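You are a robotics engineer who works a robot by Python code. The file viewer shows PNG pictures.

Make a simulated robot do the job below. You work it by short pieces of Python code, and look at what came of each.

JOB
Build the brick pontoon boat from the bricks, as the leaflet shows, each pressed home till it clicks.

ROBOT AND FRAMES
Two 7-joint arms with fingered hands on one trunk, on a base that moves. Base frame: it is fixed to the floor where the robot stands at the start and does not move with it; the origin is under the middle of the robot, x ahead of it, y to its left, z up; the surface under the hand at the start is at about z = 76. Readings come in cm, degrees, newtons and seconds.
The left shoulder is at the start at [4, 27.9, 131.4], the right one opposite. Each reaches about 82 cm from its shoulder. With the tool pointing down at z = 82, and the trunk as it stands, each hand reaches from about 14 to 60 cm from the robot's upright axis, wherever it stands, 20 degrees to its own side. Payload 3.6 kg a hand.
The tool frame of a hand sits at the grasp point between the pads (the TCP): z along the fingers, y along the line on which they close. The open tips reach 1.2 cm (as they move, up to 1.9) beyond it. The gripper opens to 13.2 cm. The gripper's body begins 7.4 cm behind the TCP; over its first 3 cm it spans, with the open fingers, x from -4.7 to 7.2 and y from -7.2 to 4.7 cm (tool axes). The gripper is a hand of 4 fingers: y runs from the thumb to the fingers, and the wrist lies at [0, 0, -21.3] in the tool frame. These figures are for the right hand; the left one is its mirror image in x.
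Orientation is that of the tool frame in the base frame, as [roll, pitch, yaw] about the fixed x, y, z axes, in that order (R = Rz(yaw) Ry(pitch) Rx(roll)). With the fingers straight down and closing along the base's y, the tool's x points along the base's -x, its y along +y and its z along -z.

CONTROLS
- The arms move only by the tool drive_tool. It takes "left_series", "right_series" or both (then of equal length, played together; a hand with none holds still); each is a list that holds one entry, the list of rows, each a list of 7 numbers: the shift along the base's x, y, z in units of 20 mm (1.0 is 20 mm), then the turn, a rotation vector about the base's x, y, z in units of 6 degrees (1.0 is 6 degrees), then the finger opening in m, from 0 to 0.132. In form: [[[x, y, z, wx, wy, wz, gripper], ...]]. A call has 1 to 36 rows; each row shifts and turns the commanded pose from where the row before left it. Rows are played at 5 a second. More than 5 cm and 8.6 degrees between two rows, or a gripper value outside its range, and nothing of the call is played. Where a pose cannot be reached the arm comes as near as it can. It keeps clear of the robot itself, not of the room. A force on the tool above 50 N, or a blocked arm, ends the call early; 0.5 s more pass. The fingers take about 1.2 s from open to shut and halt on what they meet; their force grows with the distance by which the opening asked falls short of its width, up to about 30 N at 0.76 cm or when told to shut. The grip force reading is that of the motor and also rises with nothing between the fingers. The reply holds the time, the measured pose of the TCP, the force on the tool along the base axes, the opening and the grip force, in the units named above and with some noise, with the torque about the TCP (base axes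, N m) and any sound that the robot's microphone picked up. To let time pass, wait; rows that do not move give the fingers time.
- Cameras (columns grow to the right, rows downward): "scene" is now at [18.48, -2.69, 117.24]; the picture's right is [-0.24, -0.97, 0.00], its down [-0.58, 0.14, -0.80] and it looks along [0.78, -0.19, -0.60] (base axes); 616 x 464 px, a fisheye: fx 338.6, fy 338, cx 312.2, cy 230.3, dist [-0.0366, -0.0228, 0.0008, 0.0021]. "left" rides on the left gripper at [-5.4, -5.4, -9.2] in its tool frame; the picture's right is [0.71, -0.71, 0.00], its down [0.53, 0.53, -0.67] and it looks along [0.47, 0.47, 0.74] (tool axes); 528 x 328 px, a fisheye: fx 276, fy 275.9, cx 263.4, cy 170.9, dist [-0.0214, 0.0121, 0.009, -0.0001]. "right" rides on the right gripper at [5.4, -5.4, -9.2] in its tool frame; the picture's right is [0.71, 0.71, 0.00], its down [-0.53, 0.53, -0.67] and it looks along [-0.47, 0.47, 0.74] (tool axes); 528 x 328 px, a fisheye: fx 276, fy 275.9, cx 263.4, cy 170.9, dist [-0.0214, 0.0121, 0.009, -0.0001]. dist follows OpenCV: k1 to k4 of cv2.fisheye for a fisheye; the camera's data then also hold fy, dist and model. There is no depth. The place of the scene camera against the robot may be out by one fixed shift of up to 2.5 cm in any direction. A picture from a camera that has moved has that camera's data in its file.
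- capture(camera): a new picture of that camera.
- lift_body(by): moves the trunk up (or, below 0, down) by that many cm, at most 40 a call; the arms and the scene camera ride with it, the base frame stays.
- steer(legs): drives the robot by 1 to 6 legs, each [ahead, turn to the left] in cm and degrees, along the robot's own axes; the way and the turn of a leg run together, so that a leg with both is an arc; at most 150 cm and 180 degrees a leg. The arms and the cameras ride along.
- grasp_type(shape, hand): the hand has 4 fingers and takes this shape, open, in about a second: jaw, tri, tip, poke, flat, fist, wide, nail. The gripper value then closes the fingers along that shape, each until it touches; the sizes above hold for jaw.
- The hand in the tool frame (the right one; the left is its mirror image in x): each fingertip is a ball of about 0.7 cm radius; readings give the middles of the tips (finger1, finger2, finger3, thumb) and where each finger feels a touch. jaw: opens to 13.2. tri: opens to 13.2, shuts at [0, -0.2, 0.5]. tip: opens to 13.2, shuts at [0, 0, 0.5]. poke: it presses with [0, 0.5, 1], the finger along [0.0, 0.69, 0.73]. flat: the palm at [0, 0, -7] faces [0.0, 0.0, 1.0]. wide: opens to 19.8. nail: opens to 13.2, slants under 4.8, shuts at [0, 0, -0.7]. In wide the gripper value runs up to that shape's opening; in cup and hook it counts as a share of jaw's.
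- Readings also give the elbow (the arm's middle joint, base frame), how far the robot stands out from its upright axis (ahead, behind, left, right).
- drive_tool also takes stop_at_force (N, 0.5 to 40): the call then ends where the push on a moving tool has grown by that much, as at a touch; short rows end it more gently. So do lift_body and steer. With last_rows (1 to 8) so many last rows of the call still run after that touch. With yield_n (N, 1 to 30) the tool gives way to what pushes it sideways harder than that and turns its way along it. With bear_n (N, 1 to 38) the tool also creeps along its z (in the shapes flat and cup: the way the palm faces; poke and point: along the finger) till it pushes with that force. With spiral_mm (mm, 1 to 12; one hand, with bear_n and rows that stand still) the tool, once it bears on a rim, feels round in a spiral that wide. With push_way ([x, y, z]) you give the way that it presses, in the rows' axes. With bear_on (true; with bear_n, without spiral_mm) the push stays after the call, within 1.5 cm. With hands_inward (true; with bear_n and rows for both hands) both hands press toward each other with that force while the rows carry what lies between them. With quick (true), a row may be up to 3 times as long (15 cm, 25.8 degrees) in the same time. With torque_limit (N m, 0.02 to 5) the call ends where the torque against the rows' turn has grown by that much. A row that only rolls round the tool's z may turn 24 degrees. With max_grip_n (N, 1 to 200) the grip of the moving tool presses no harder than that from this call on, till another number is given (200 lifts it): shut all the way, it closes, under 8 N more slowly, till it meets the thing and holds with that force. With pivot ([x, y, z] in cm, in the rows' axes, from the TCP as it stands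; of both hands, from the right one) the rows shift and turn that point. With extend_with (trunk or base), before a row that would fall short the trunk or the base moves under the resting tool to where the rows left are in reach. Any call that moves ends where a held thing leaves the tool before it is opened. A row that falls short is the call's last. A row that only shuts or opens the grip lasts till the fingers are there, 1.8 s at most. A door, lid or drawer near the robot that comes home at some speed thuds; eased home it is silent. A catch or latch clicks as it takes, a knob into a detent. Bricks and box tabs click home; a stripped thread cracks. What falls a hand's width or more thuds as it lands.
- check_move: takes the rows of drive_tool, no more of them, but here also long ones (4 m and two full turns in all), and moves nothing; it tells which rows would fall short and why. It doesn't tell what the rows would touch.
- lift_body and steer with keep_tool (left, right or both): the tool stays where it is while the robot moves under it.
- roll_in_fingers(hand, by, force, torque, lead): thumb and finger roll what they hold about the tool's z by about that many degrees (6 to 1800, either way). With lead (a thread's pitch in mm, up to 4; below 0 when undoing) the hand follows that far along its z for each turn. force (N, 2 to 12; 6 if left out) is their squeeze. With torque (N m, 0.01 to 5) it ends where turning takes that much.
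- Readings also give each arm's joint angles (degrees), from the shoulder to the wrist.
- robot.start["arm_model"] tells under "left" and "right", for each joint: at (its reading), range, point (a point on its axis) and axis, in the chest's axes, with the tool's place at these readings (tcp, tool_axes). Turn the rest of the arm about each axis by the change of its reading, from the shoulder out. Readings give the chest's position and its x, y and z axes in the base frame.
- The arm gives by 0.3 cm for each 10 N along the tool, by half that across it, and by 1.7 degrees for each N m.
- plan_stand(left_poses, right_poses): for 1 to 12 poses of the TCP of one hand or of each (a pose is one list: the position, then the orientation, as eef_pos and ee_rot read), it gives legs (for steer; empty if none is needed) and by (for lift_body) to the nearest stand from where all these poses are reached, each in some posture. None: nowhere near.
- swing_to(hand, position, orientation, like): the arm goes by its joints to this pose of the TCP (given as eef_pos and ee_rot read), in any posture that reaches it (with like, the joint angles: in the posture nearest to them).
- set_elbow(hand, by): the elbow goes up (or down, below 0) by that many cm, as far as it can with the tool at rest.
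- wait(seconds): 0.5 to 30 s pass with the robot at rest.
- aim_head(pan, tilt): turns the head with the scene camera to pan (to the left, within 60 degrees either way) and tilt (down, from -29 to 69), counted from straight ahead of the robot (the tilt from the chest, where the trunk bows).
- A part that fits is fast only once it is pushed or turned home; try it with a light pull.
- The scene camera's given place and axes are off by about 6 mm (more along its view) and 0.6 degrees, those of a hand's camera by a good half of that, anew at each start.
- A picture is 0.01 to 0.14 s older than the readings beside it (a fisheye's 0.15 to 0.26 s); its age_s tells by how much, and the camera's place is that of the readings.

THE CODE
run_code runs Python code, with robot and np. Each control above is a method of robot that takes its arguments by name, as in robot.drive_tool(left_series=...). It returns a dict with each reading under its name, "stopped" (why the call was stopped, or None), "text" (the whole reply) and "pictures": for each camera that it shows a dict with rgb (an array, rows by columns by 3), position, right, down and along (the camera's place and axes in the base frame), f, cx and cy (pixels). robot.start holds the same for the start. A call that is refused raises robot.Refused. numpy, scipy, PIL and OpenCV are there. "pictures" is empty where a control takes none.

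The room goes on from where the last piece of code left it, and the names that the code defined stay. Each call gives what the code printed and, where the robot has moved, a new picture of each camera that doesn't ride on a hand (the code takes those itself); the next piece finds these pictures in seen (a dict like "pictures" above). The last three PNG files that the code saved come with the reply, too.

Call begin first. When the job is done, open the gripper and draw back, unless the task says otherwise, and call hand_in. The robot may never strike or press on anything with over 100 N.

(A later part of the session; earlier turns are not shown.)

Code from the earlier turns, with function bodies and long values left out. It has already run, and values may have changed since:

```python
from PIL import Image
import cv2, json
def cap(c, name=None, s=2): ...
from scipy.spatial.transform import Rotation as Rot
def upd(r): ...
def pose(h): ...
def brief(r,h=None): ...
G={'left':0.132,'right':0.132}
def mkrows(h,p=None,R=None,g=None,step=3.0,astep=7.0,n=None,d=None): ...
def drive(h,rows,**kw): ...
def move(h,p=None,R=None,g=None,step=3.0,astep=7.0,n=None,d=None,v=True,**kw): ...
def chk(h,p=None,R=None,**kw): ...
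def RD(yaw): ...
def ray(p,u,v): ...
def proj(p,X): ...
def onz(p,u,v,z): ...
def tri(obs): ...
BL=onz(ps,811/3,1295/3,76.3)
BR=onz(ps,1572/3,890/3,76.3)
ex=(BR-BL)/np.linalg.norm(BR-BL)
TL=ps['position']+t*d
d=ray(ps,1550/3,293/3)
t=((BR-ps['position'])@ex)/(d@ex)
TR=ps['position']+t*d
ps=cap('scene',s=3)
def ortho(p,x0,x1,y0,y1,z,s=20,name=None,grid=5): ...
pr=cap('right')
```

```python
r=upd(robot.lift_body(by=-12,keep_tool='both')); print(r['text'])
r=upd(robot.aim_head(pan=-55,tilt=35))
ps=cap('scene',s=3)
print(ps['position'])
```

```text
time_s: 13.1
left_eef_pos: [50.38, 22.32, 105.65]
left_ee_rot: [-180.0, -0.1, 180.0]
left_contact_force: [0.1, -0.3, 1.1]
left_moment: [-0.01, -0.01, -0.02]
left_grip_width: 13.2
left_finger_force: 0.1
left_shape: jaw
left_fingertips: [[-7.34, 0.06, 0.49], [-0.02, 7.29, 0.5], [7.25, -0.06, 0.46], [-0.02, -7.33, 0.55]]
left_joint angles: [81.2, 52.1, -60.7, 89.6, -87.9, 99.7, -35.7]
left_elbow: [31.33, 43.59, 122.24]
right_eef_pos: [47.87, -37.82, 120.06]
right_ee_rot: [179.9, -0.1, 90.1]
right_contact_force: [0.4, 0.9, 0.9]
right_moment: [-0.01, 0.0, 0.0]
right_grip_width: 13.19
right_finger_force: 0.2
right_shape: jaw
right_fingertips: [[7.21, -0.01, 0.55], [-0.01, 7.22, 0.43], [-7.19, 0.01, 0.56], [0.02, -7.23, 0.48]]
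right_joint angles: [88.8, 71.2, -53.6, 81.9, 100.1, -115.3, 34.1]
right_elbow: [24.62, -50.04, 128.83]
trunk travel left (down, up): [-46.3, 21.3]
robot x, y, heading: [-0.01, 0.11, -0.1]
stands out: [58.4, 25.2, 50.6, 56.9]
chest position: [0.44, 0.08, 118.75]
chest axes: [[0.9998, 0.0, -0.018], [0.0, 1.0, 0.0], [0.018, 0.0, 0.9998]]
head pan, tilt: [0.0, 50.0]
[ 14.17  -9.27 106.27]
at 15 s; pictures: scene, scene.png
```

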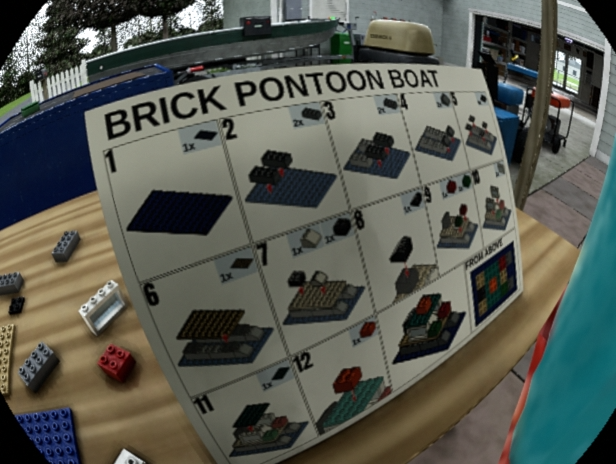

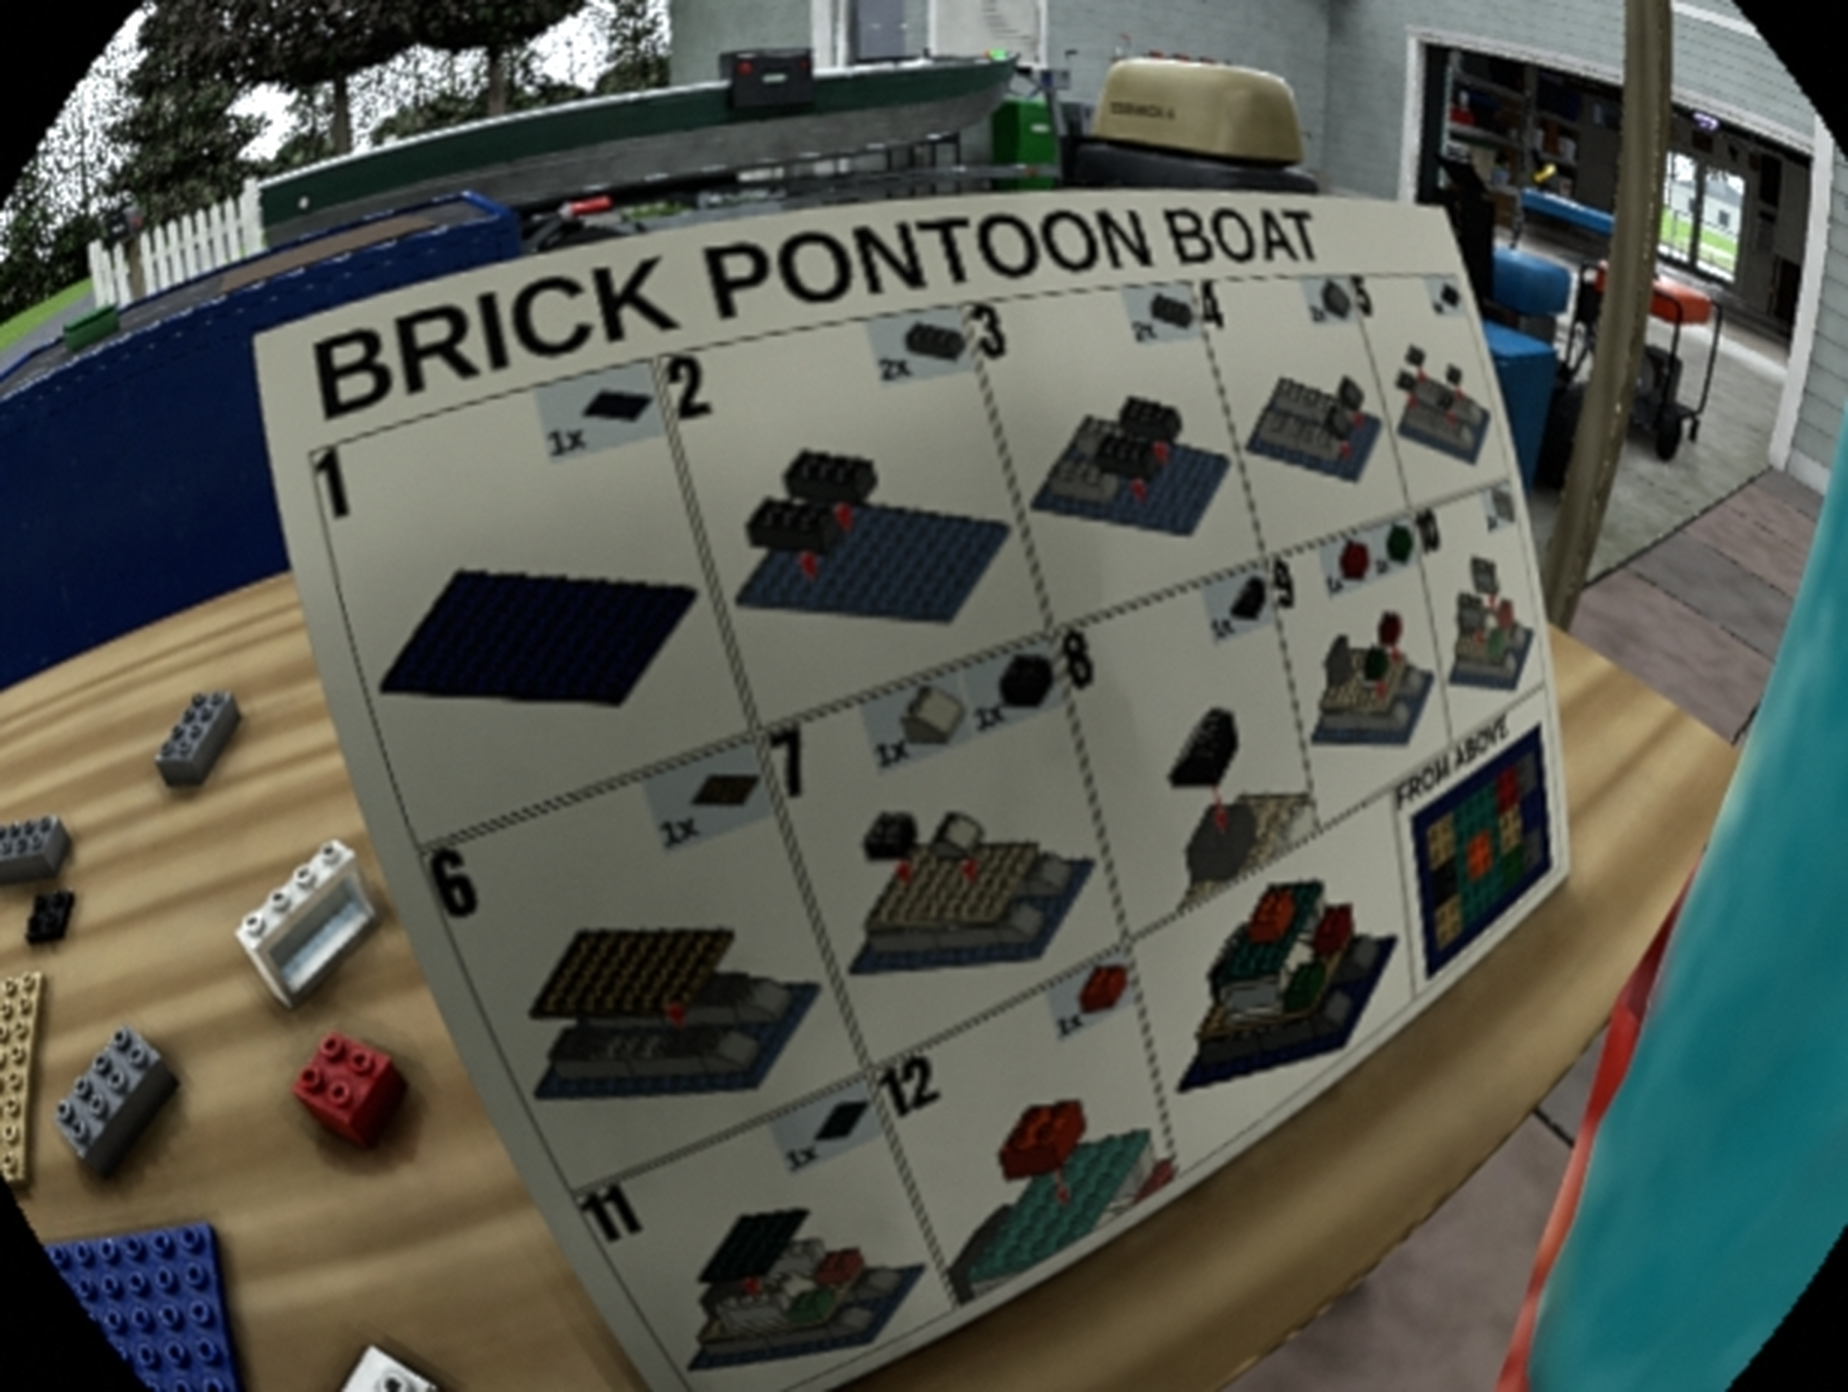

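```python
ps3=ps
r=upd(robot.lift_body(by=11.3,keep_tool='both'))
pl=cap('left')
r=upd(robot.steer(legs=[[-30,0],[0,-24]])); print(r['text'])
r=upd(robot.aim_head(pan=0,tilt=35))
```

```text
time_s: 20.9
left_eef_pos: [25.68, 1.11, 105.65]
left_ee_rot: [-179.9, -0.1, 155.1]
left_contact_force: [0.2, -0.8, -0.5]
left_moment: [-0.04, 0.04, 0.03]
left_grip_width: 13.2
left_finger_force: 0.1
left_shape: jaw
left_fingertips: [[-7.34, 0.06, 0.49], [-0.02, 7.29, 0.5], [7.25, -0.06, 0.46], [-0.02, -7.33, 0.55]]
left_joint angles: [71.2, 48.9, -65.9, 89.3, -96.2, 89.4, -36.5]
left_elbow: [17.04, 28.8, 127.47]
right_eef_pos: [-1.84, -52.52, 120.08]
right_ee_rot: [180.0, 0.0, 65.2]
right_contact_force: [-0.1, -1.0, 0.3]
right_moment: [-0.02, -0.01, 0.01]
right_grip_width: 13.19
right_finger_force: 0.1
right_shape: jaw
right_fingertips: [[7.21, -0.01, 0.55], [-0.01, 7.22, 0.43], [-7.19, 0.01, 0.56], [0.02, -7.23, 0.48]]
right_joint angles: [75.7, 73.3, -56.5, 91.8, 96.9, -101.6, 36.0]
right_elbow: [-30.38, -55.3, 135.35]
trunk travel left (down, up): [-57.4, 10.2]
robot x, y, heading: [-29.2, 2.05, -24.8]
stands out: [58.3, 25.9, 50.5, 58.8]
chest position: [-29.12, 2.01, 129.63]
chest axes: [[0.9072, -0.4208, -0.0029], [0.4208, 0.9072, 0.0], [0.0026, -0.0012, 1.0]]
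head pan, tilt: [-54.9, 35.1]
at 23 s; pictures: scene, left.png
```

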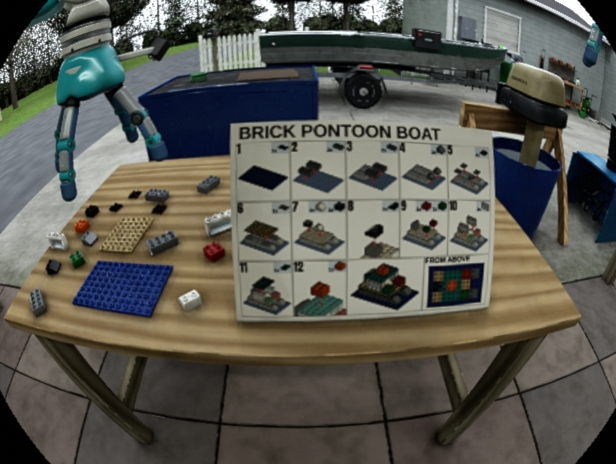

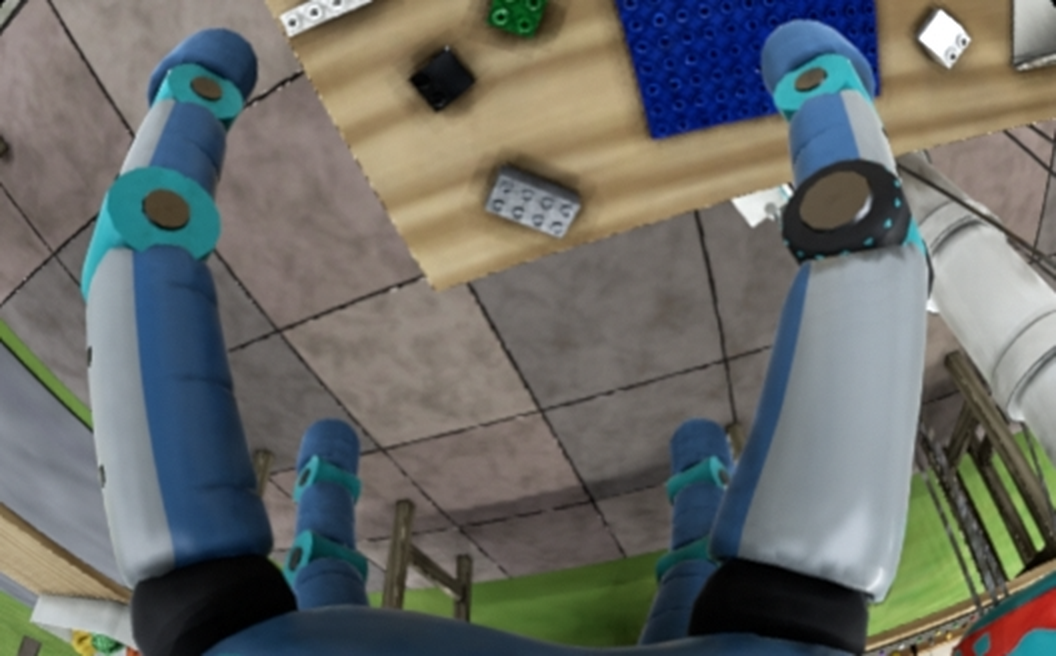

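```python
ps4=seen['scene']
def unit(v): v=np.array(v,float); return v/np.linalg.norm(v)
def toolR(z,c,h='right'):
    z=unit(z); c=np.array(c,float); c=unit(c-z*(c@z))
    if h=='right':
        rr=np.cross(z,c); x=(c+rr)/2**.5; y=(rr-c)/2**.5
    else:
        rr=np.cross(z,c); x=(rr-c)/2**.5; y=(-rr-c)/2**.5
    return Rot.from_matrix(np.stack([x,y,z],1))
fw=unit([0.914,-0.406,0]); lf=np.array([0.406,0.914,0]); up=np.array([0,0,1.])
ph=np.radians(55)
R1=toolR(fw*np.cos(ph)-up*np.sin(ph),-fw)
print(R1.as_euler('xyz',degrees=True))
P1=np.array([20,-32,90])-fw*20+up*2
print(P1)
Pa=np.array([-4,-34,112])
chk('right',Pa,R1)
```

```text
[153.66  23.93 105.37]
[  1.72 -23.88  92.  ]
right hand would fall short: row 9 (row 9: joint 4 at its end (1 is at the shoulder); short by 2.0 cm and 6.0 degrees; the last pose is in reach with the trunk moved by -5.0 cm; with extend_with the robot looks for a place from which the rows are in reach)
right fingertips at the last pose, as now bent (base frame): [[-5.7, -27.8, 108.6], [2.0, -31.2, 114.5], [-2.1, -40.5, 114.5], [-9.9, -37.2, 108.6]]
at 23 s; pictures: scene
```

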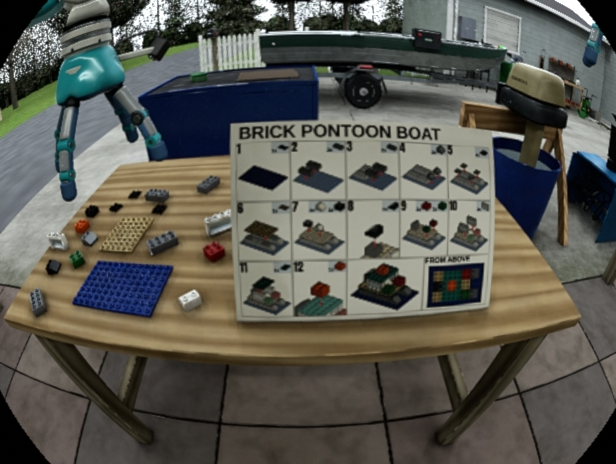

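```python
P1=np.array([1,-27,94.])
c=chk('right',P1,R1)
if 'every row' in c['text']:
    move('right',P1,R1)
    r=upd(robot.grasp_type(shape='wide',hand='right')); G['right']=0.198; print(r['text'])
    pr=cap('right')
```

```text
every row is in reach
right fingertips at the last pose, as now bent (base frame): [[-0.6, -20.8, 90.7], [7.0, -24.1, 96.6], [2.9, -33.4, 96.6], [-4.8, -30.1, 90.7]]
right t 25.6 pos [1.04, -26.95, 94.16] rot [153.8, 23.8, 105.5] F [0.7, -0.8, 0.7] M [-0.02, -0.01, 0.01] w 13.19 gf 0.0
time_s: 26.5
left_eef_pos: [25.9, 0.98, 105.55]
left_ee_rot: [180.0, -0.2, 155.1]
left_contact_force: [0.1, -0.5, -0.3]
left_moment: [0.0, -0.04, -0.01]
left_grip_width: 13.2
left_finger_force: 0.1
left_shape: jaw
left_fingertips: [[-7.34, 0.06, 0.49], [-0.02, 7.29, 0.5], [7.25, -0.06, 0.46], [-0.02, -7.33, 0.55]]
left_joint angles: [71.3, 49.0, -65.8, 89.4, -96.1, 89.5, -36.5]
left_elbow: [17.21, 28.83, 127.23]
right_eef_pos: [1.06, -27.05, 94.04]
right_ee_rot: [153.8, 23.8, 105.5]
right_contact_force: [0.5, -0.6, 0.0]
right_moment: [0.01, -0.01, -0.02]
right_grip_width: 19.0
right_finger_force: 0.1
right_shape: wide
right_fingertips: [[10.39, -0.05, -1.7], [0.03, 10.42, -1.7], [-10.12, -0.01, -1.54], [0.03, -10.05, -1.33]]
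right_joint angles: [56.2, 40.5, -86.4, 124.0, 21.5, -86.4, 55.1]
right_elbow: [-21.27, -48.19, 117.47]
trunk travel left (down, up): [-57.4, 10.2]
robot x, y, heading: [-29.2, 2.05, -24.8]
stands out: [58.4, 25.8, 50.5, 48.6]
chest position: [-29.1, 1.87, 129.62]
chest axes: [[0.9071, -0.4208, -0.0035], [0.4208, 0.9071, 0.0], [0.0032, -0.0015, 1.0]]
head pan, tilt: [-0.1, 35.1]
at 27 s; pictures: scene, right.png
```

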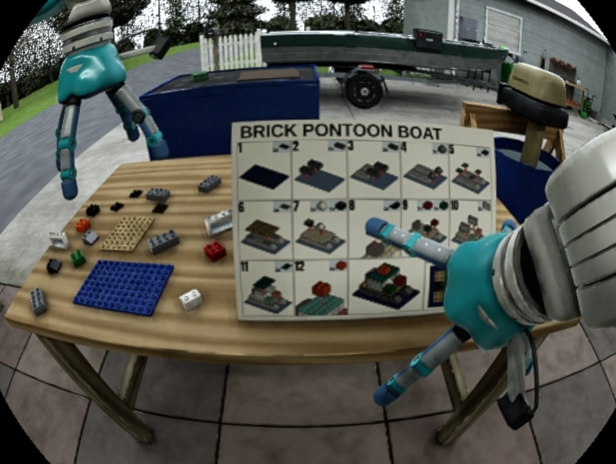

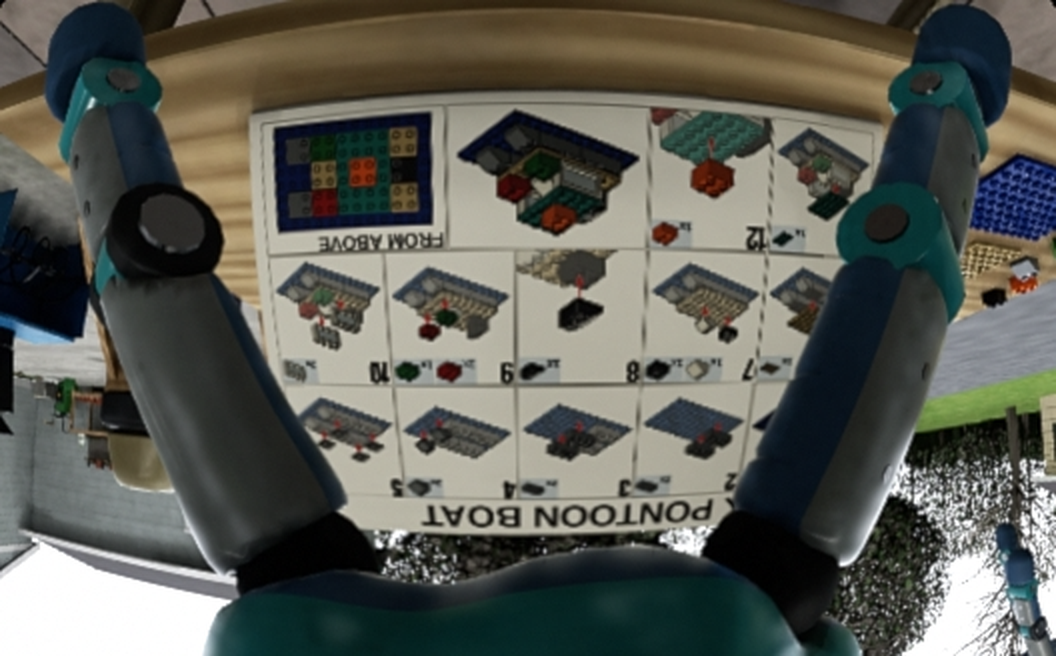

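```python
pa=pr
move('right',d=lf*12+up*3)
pb=cap('right')
def siftmatch(im1,im2,s=2,ratio=0.75):
    g=[cv2.resize(cv2.cvtColor(i,cv2.COLOR_RGB2GRAY),None,fx=s,fy=s,interpolation=cv2.INTER_CUBIC) for i in (im1,im2)]
    sf=cv2.SIFT_create(contrastThreshold=0.02)
    k1,d1=sf.detectAndCompute(g[0],None);k2,d2=sf.detectAndCompute(g[1],None)
    m=cv2.BFMatcher().knnMatch(d1,d2,k=2)
    m=[a for a,b in m if a.distance<ratio*b.distance]
    A=np.array([k1[a.queryIdx].pt for a in m]);B=np.array([k2[a.trainIdx].pt for a in m])
    return (A+.5)/s-.5,(B+.5)/s-.5
A,B=siftmatch(pa['rgb'],pb['rgb'])
pts=[]
for a,b in zip(A,B):
    if np.linalg.norm(a-b)<10: continue
    X,e=tri([(pa,*a),(pb,*b)])
    if np.abs(e).max()<1.5 and 5<X[0]<36 and -56<X[1]<-9 and 77<X[2]<106: pts.append(X)
pts=np.array(pts); print(len(pts))
m=np.ones(len(pts),bool)
for it in range(6):
    c0=pts[m].mean(0); nrm=np.linalg.svd(pts[m]-c0)[2][2]; dd=(pts-c0)@nrm; m=np.abs(dd)<max(0.3,2*dd[m].std())
if nrm[0]>0: nrm=-nrm
print(c0,nrm,m.sum(),dd[m].std())
```

```text
right t 30.1 pos [5.94, -15.96, 97.1] rot [153.9, 23.8, 105.5] F [0.3, -0.3, 0.2] M [0.01, 0.02, 0.01] w 19.02 gf 0.0
227
[ 21.55 -30.7   87.05] [-0.79  0.34  0.51] 213 0.11440534235794728
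at 30 s; pictures: scene, right.png
```

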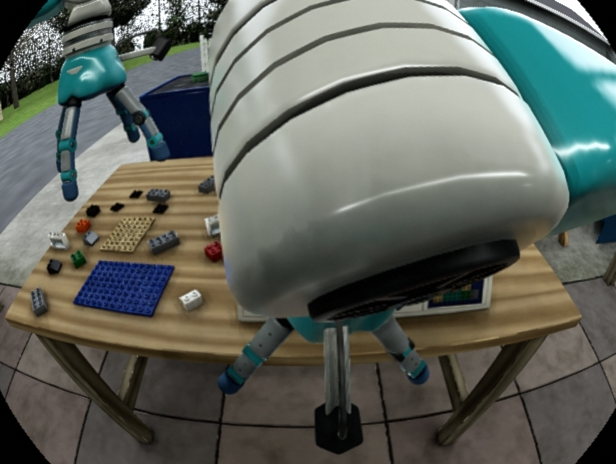

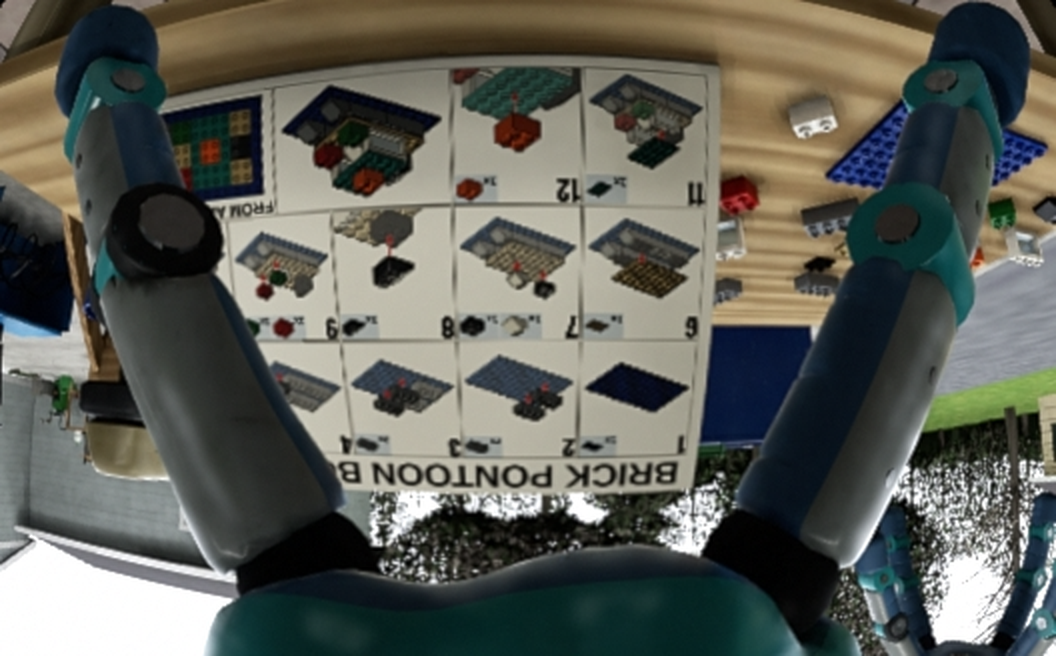

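```python
Ln=nrm.copy(); Lc=c0.copy()
def onL(p,u,v):
    d=ray(p,u,v); t=((Lc-p['position'])@Ln)/(d@Ln); return p['position']+d*t
LBL=onL(pb,359,32.5); LTL=onL(pb,347.5,243.5); LBR=onL(pa,125,56)
print(LBL,LTL,LBR,np.linalg.norm(LBR-LBL),np.linalg.norm(LTL-LBL))
Lx=unit(np.cross([0,0,1],Ln)); 
if Lx@(LBR-LBL)<0: Lx=-Lx
Ly=np.cross(Ln,Lx); print(Lx,Ly)
def Lrect(p,a0,a1,b0,b1,s=30):
    a=np.arange(a0,a1,1/s); b=np.arange(b1,b0,-1/s)
    B_,A_=np.meshgrid(b,a,indexing='ij')
    P=LBL+A_[...,None]*Lx+B_[...,None]*Ly
    uv=proj(p,P).astype(np.float32)
    return cv2.remap(p['rgb'],uv[...,0],uv[...,1],cv2.INTER_CUBIC)
Image.fromarray(Lrect(pa,-1,44,-1,32)).save('L.png')
```

```text
[ 23.22 -10.67  76.13] [ 37.25 -16.28 101.7 ] [  6.66 -48.78  76.12] 41.557563285046726 29.69379603158377
[-0.4  -0.92  0.  ] [ 0.47 -0.2   0.86]
at 30 s; pictures: L.png
```

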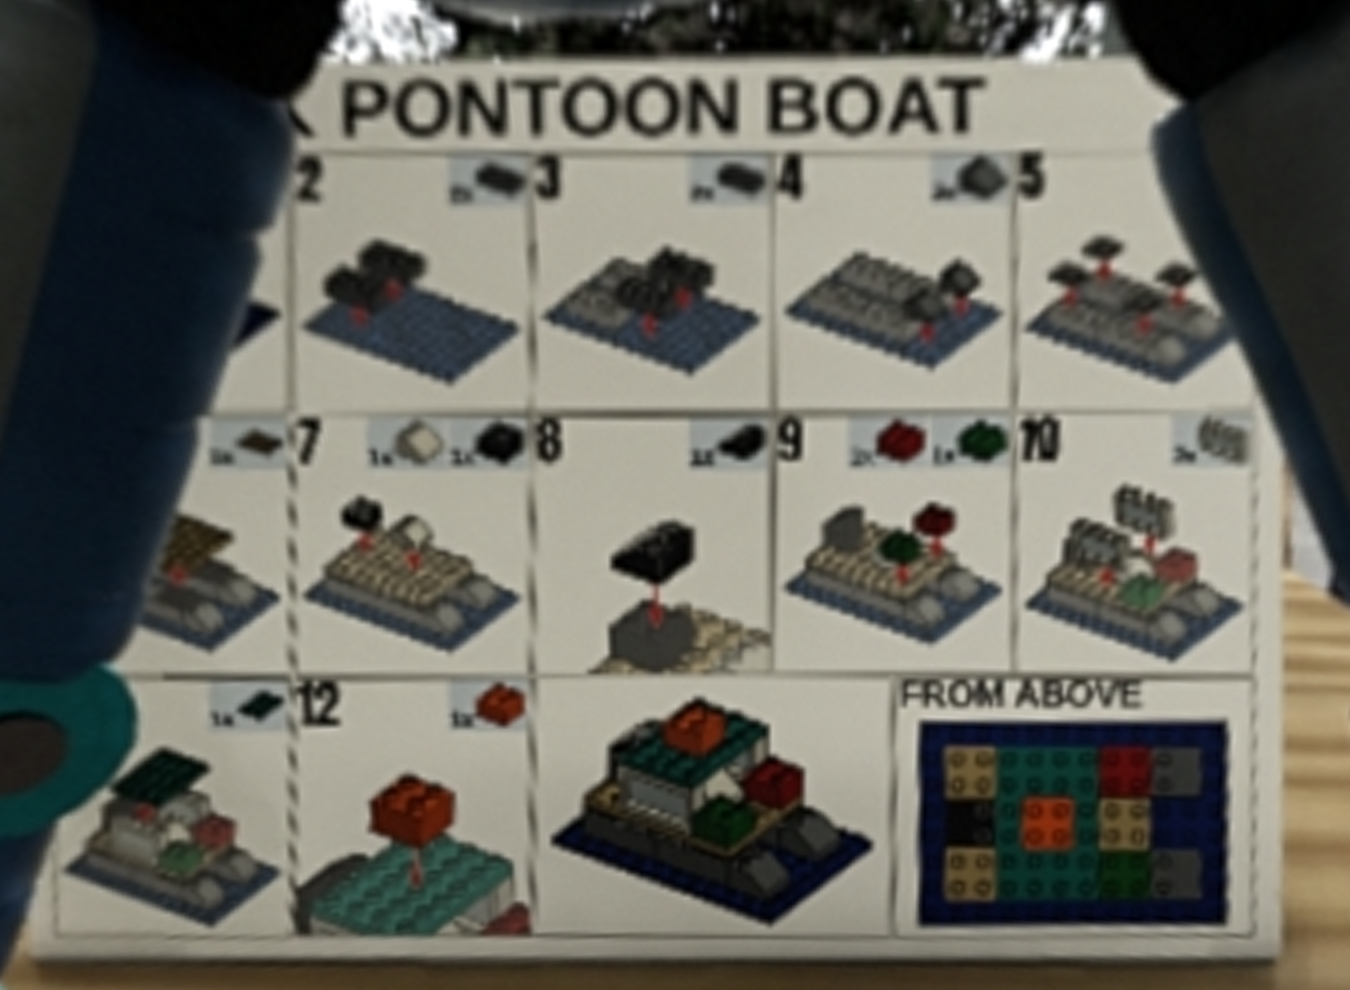

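```python
RL=toolR(-Ln,-Ly)
print(RL.as_euler('xyz',degrees=True))
def LP(a,b,n): return LBL+a*Lx+b*Ly+n*Ln
move('right',LP(12.6,22,9),RL)
for a in (4.6,12.6,20.6,28.6,36.6):
    for b,n in ((23.5,1.5),(15,1.5),(7.5,4.5)):
        rows=[[float(x) for x in r] for r in mkrows('right',LP(a,b,n),RL,n=1)]
        t=robot.check_move(right_series=[rows])['text'].split('\n')[0]
        print(a,b,t[:150])
```

```text
[129.88  37.5   93.5 ]
right t 33.9 pos [20.88, -23.66, 99.55] rot [129.6, 37.6, 93.8] F [0.3, -0.6, -0.9] M [0.03, -0.01, -0.01] w 19.02 gf 0.1
4.6 23.5 every row is in reach
4.6 15 every row is in reach
4.6 7.5 every row is in reach
12.6 23.5 every row is in reach
12.6 15 every row is in reach
12.6 7.5 every row is in reach
20.6 23.5 every row is in reach
20.6 15 every row is in reach
20.6 7.5 every row is in reach
28.6 23.5 every row is in reach
28.6 15 every row is in reach
28.6 7.5 every row is in reach
36.6 23.5 every row is in reach
36.6 15 every row is in reach
36.6 7.5 every row is in reach
at 35 s; pictures: scene
```

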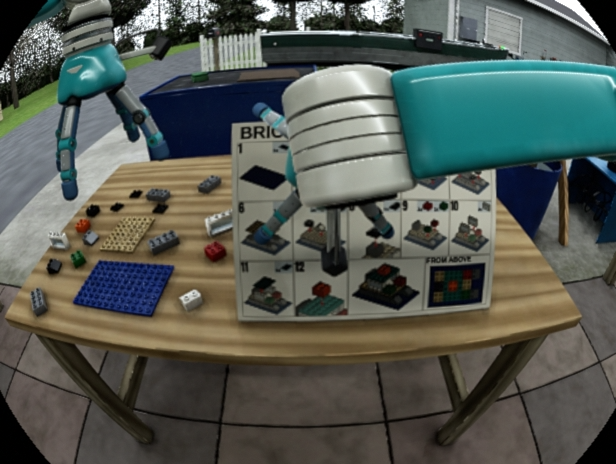

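```python
LV={}
def enh(im,g=0.65):
    f=im.astype(np.float32); w=np.percentile(f.reshape(-1,3),90,axis=0)
    f=np.clip(f/w*0.95,0,1)**g
    return (f*255).astype(np.uint8)
def shot(a,b,n,key,N=3):
    r=move('right',LP(a,b,n),RL,v=False,step=2.5)
    if r['stopped']: print('STOP',r['stopped']); raise Exception
    upd(robot.wait(seconds=0.5))
    L=[robot.capture(camera='right')['pictures']['right'] for i in range(N)]
    p=dict(L[-1]); p['rgb']=np.mean([q['rgb'] for q in L],0).round().astype(np.uint8)
    LV[key]=p; return p
cells={1:(0.7,18.3),2:(8.7,18.3),3:(16.7,18.3),4:(24.7,18.3),5:(32.7,18.3),6:(0.7,9.6),7:(8.7,9.6),8:(16.7,9.6),9:(24.7,9.6),10:(32.7,9.6),11:(0.7,0.8),12:(8.7,0.8),13:(18.7,0.8),14:(30.7,0.8)}
def cellim(k,s=100,w=8.4):
    a,b=cells[k]
    if k>=13: return enh(Lrect(LV[k],a-2.2,a+10.2,b-0.2,b+8.9,s))
    return enh(Lrect(LV[k],a-0.2,a+w-0.2,b-0.2,b+8.9,s))
for k in (2,3,4,5):
    shot(cells[k][0]+4,23.8,1.5,k)
Image.fromarray(np.hstack([cellim(2),cellim(3)])).save('a.png')
Image.fromarray(np.hstack([cellim(4),cellim(5)])).save('b.png')
Image.fromarray(LV[5]['rgb']).resize((1056,656)).save('c.png')
```

```text
at 46 s; pictures: scene, a.png, b.png, c.png
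```

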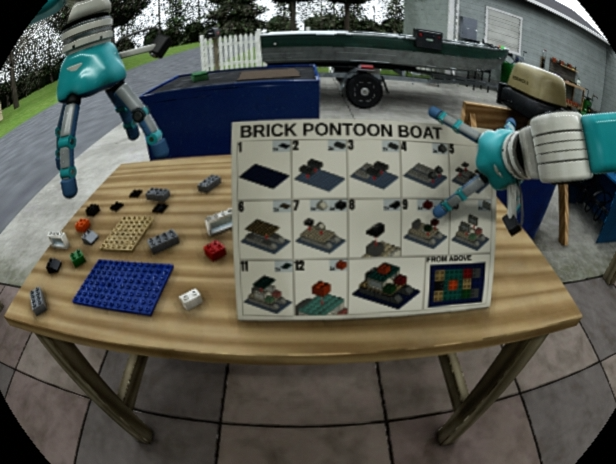

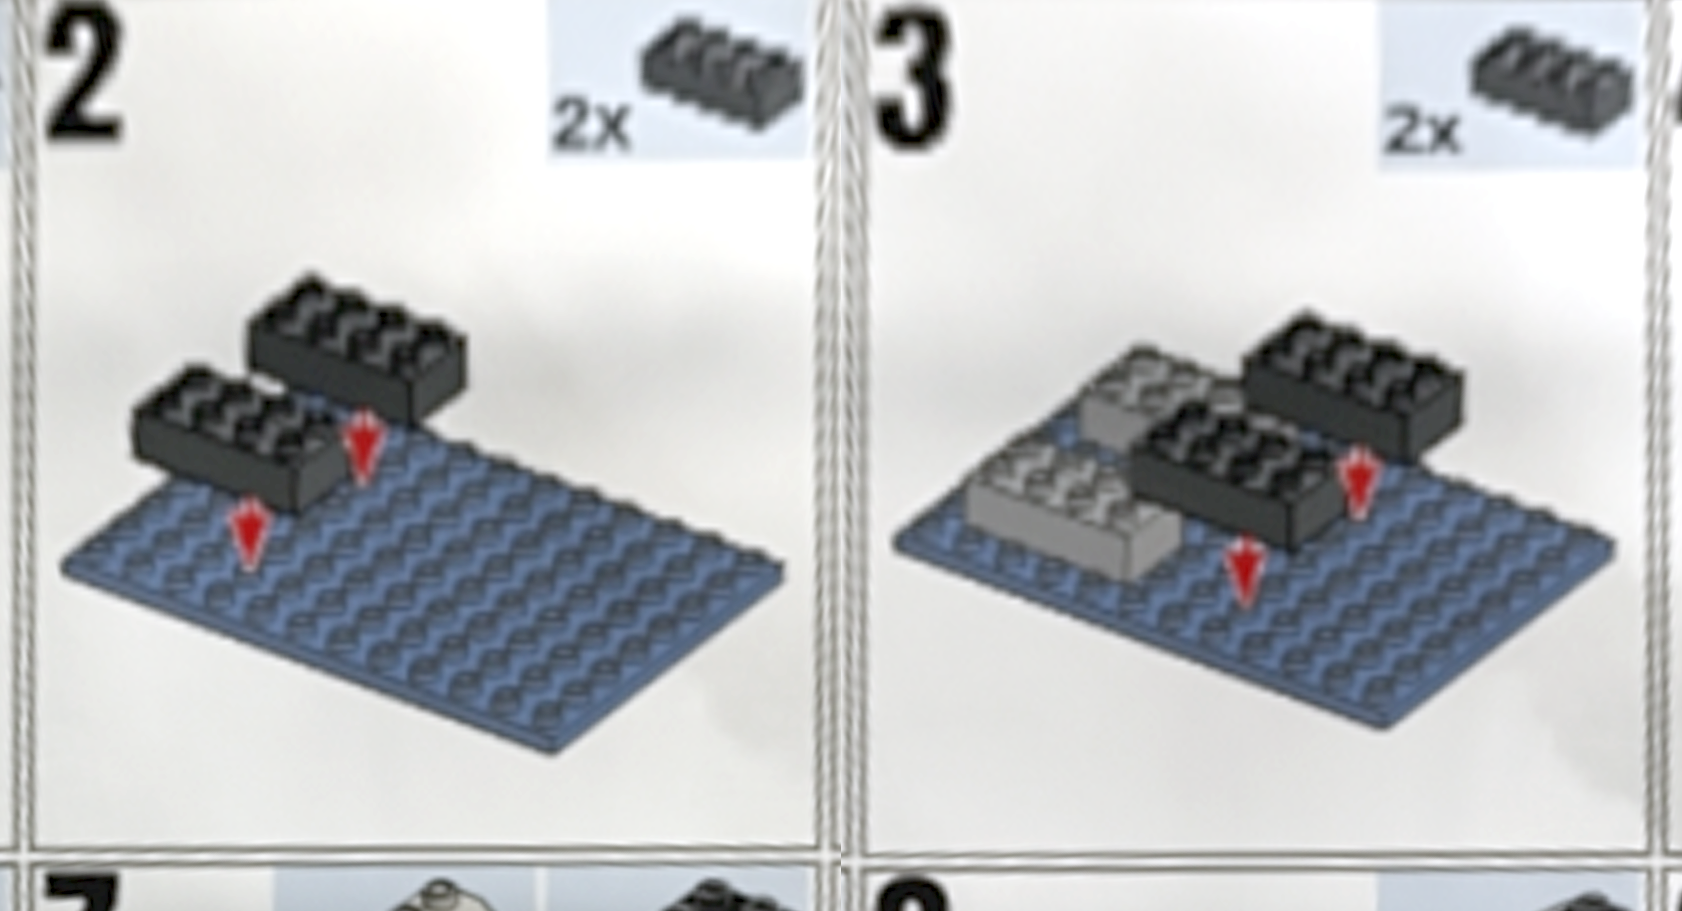

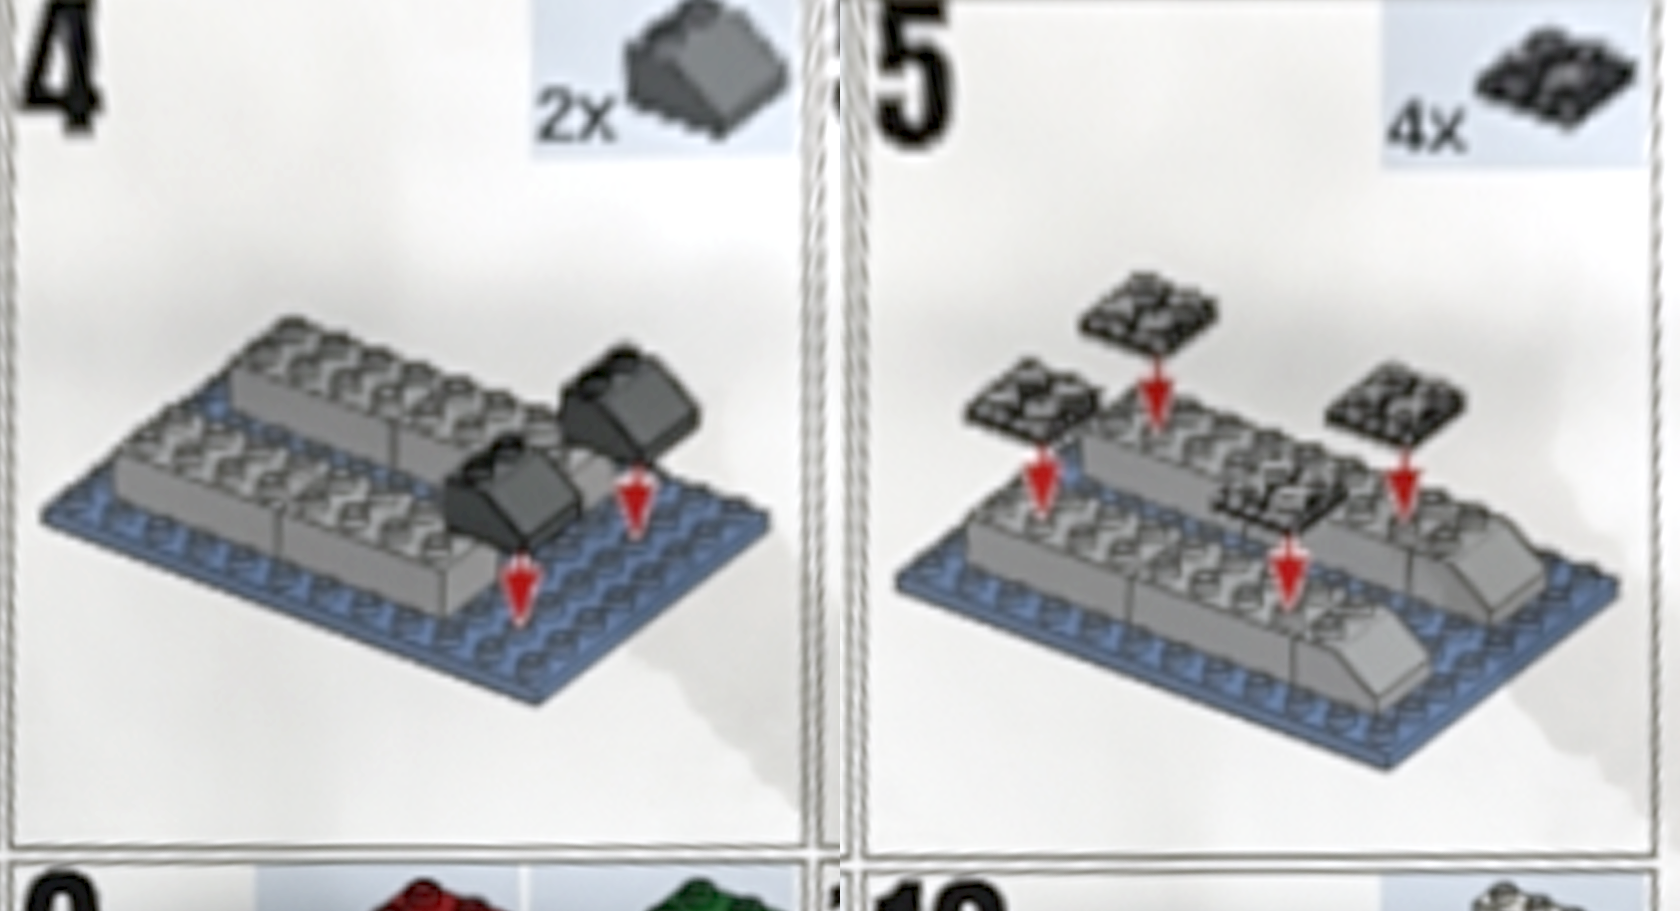

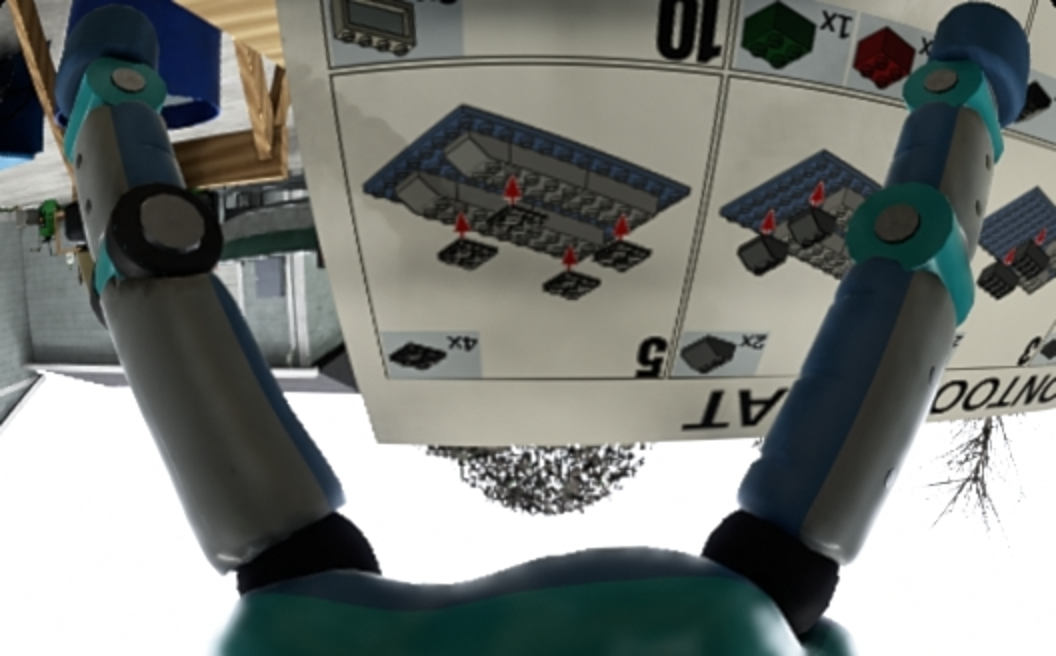

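```python
for k in (10,9,8,7,6):
    shot(cells[k][0]+4,15.3,1.5,k)
Image.fromarray(np.hstack([cellim(6),cellim(7)])).save('a.png')
Image.fromarray(np.hstack([cellim(8),cellim(9)])).save('b.png')
Image.fromarray(cellim(10,s=130)).save('c.png')
```

```text
at 59 s; pictures: scene, a.png, b.png, c.png
```

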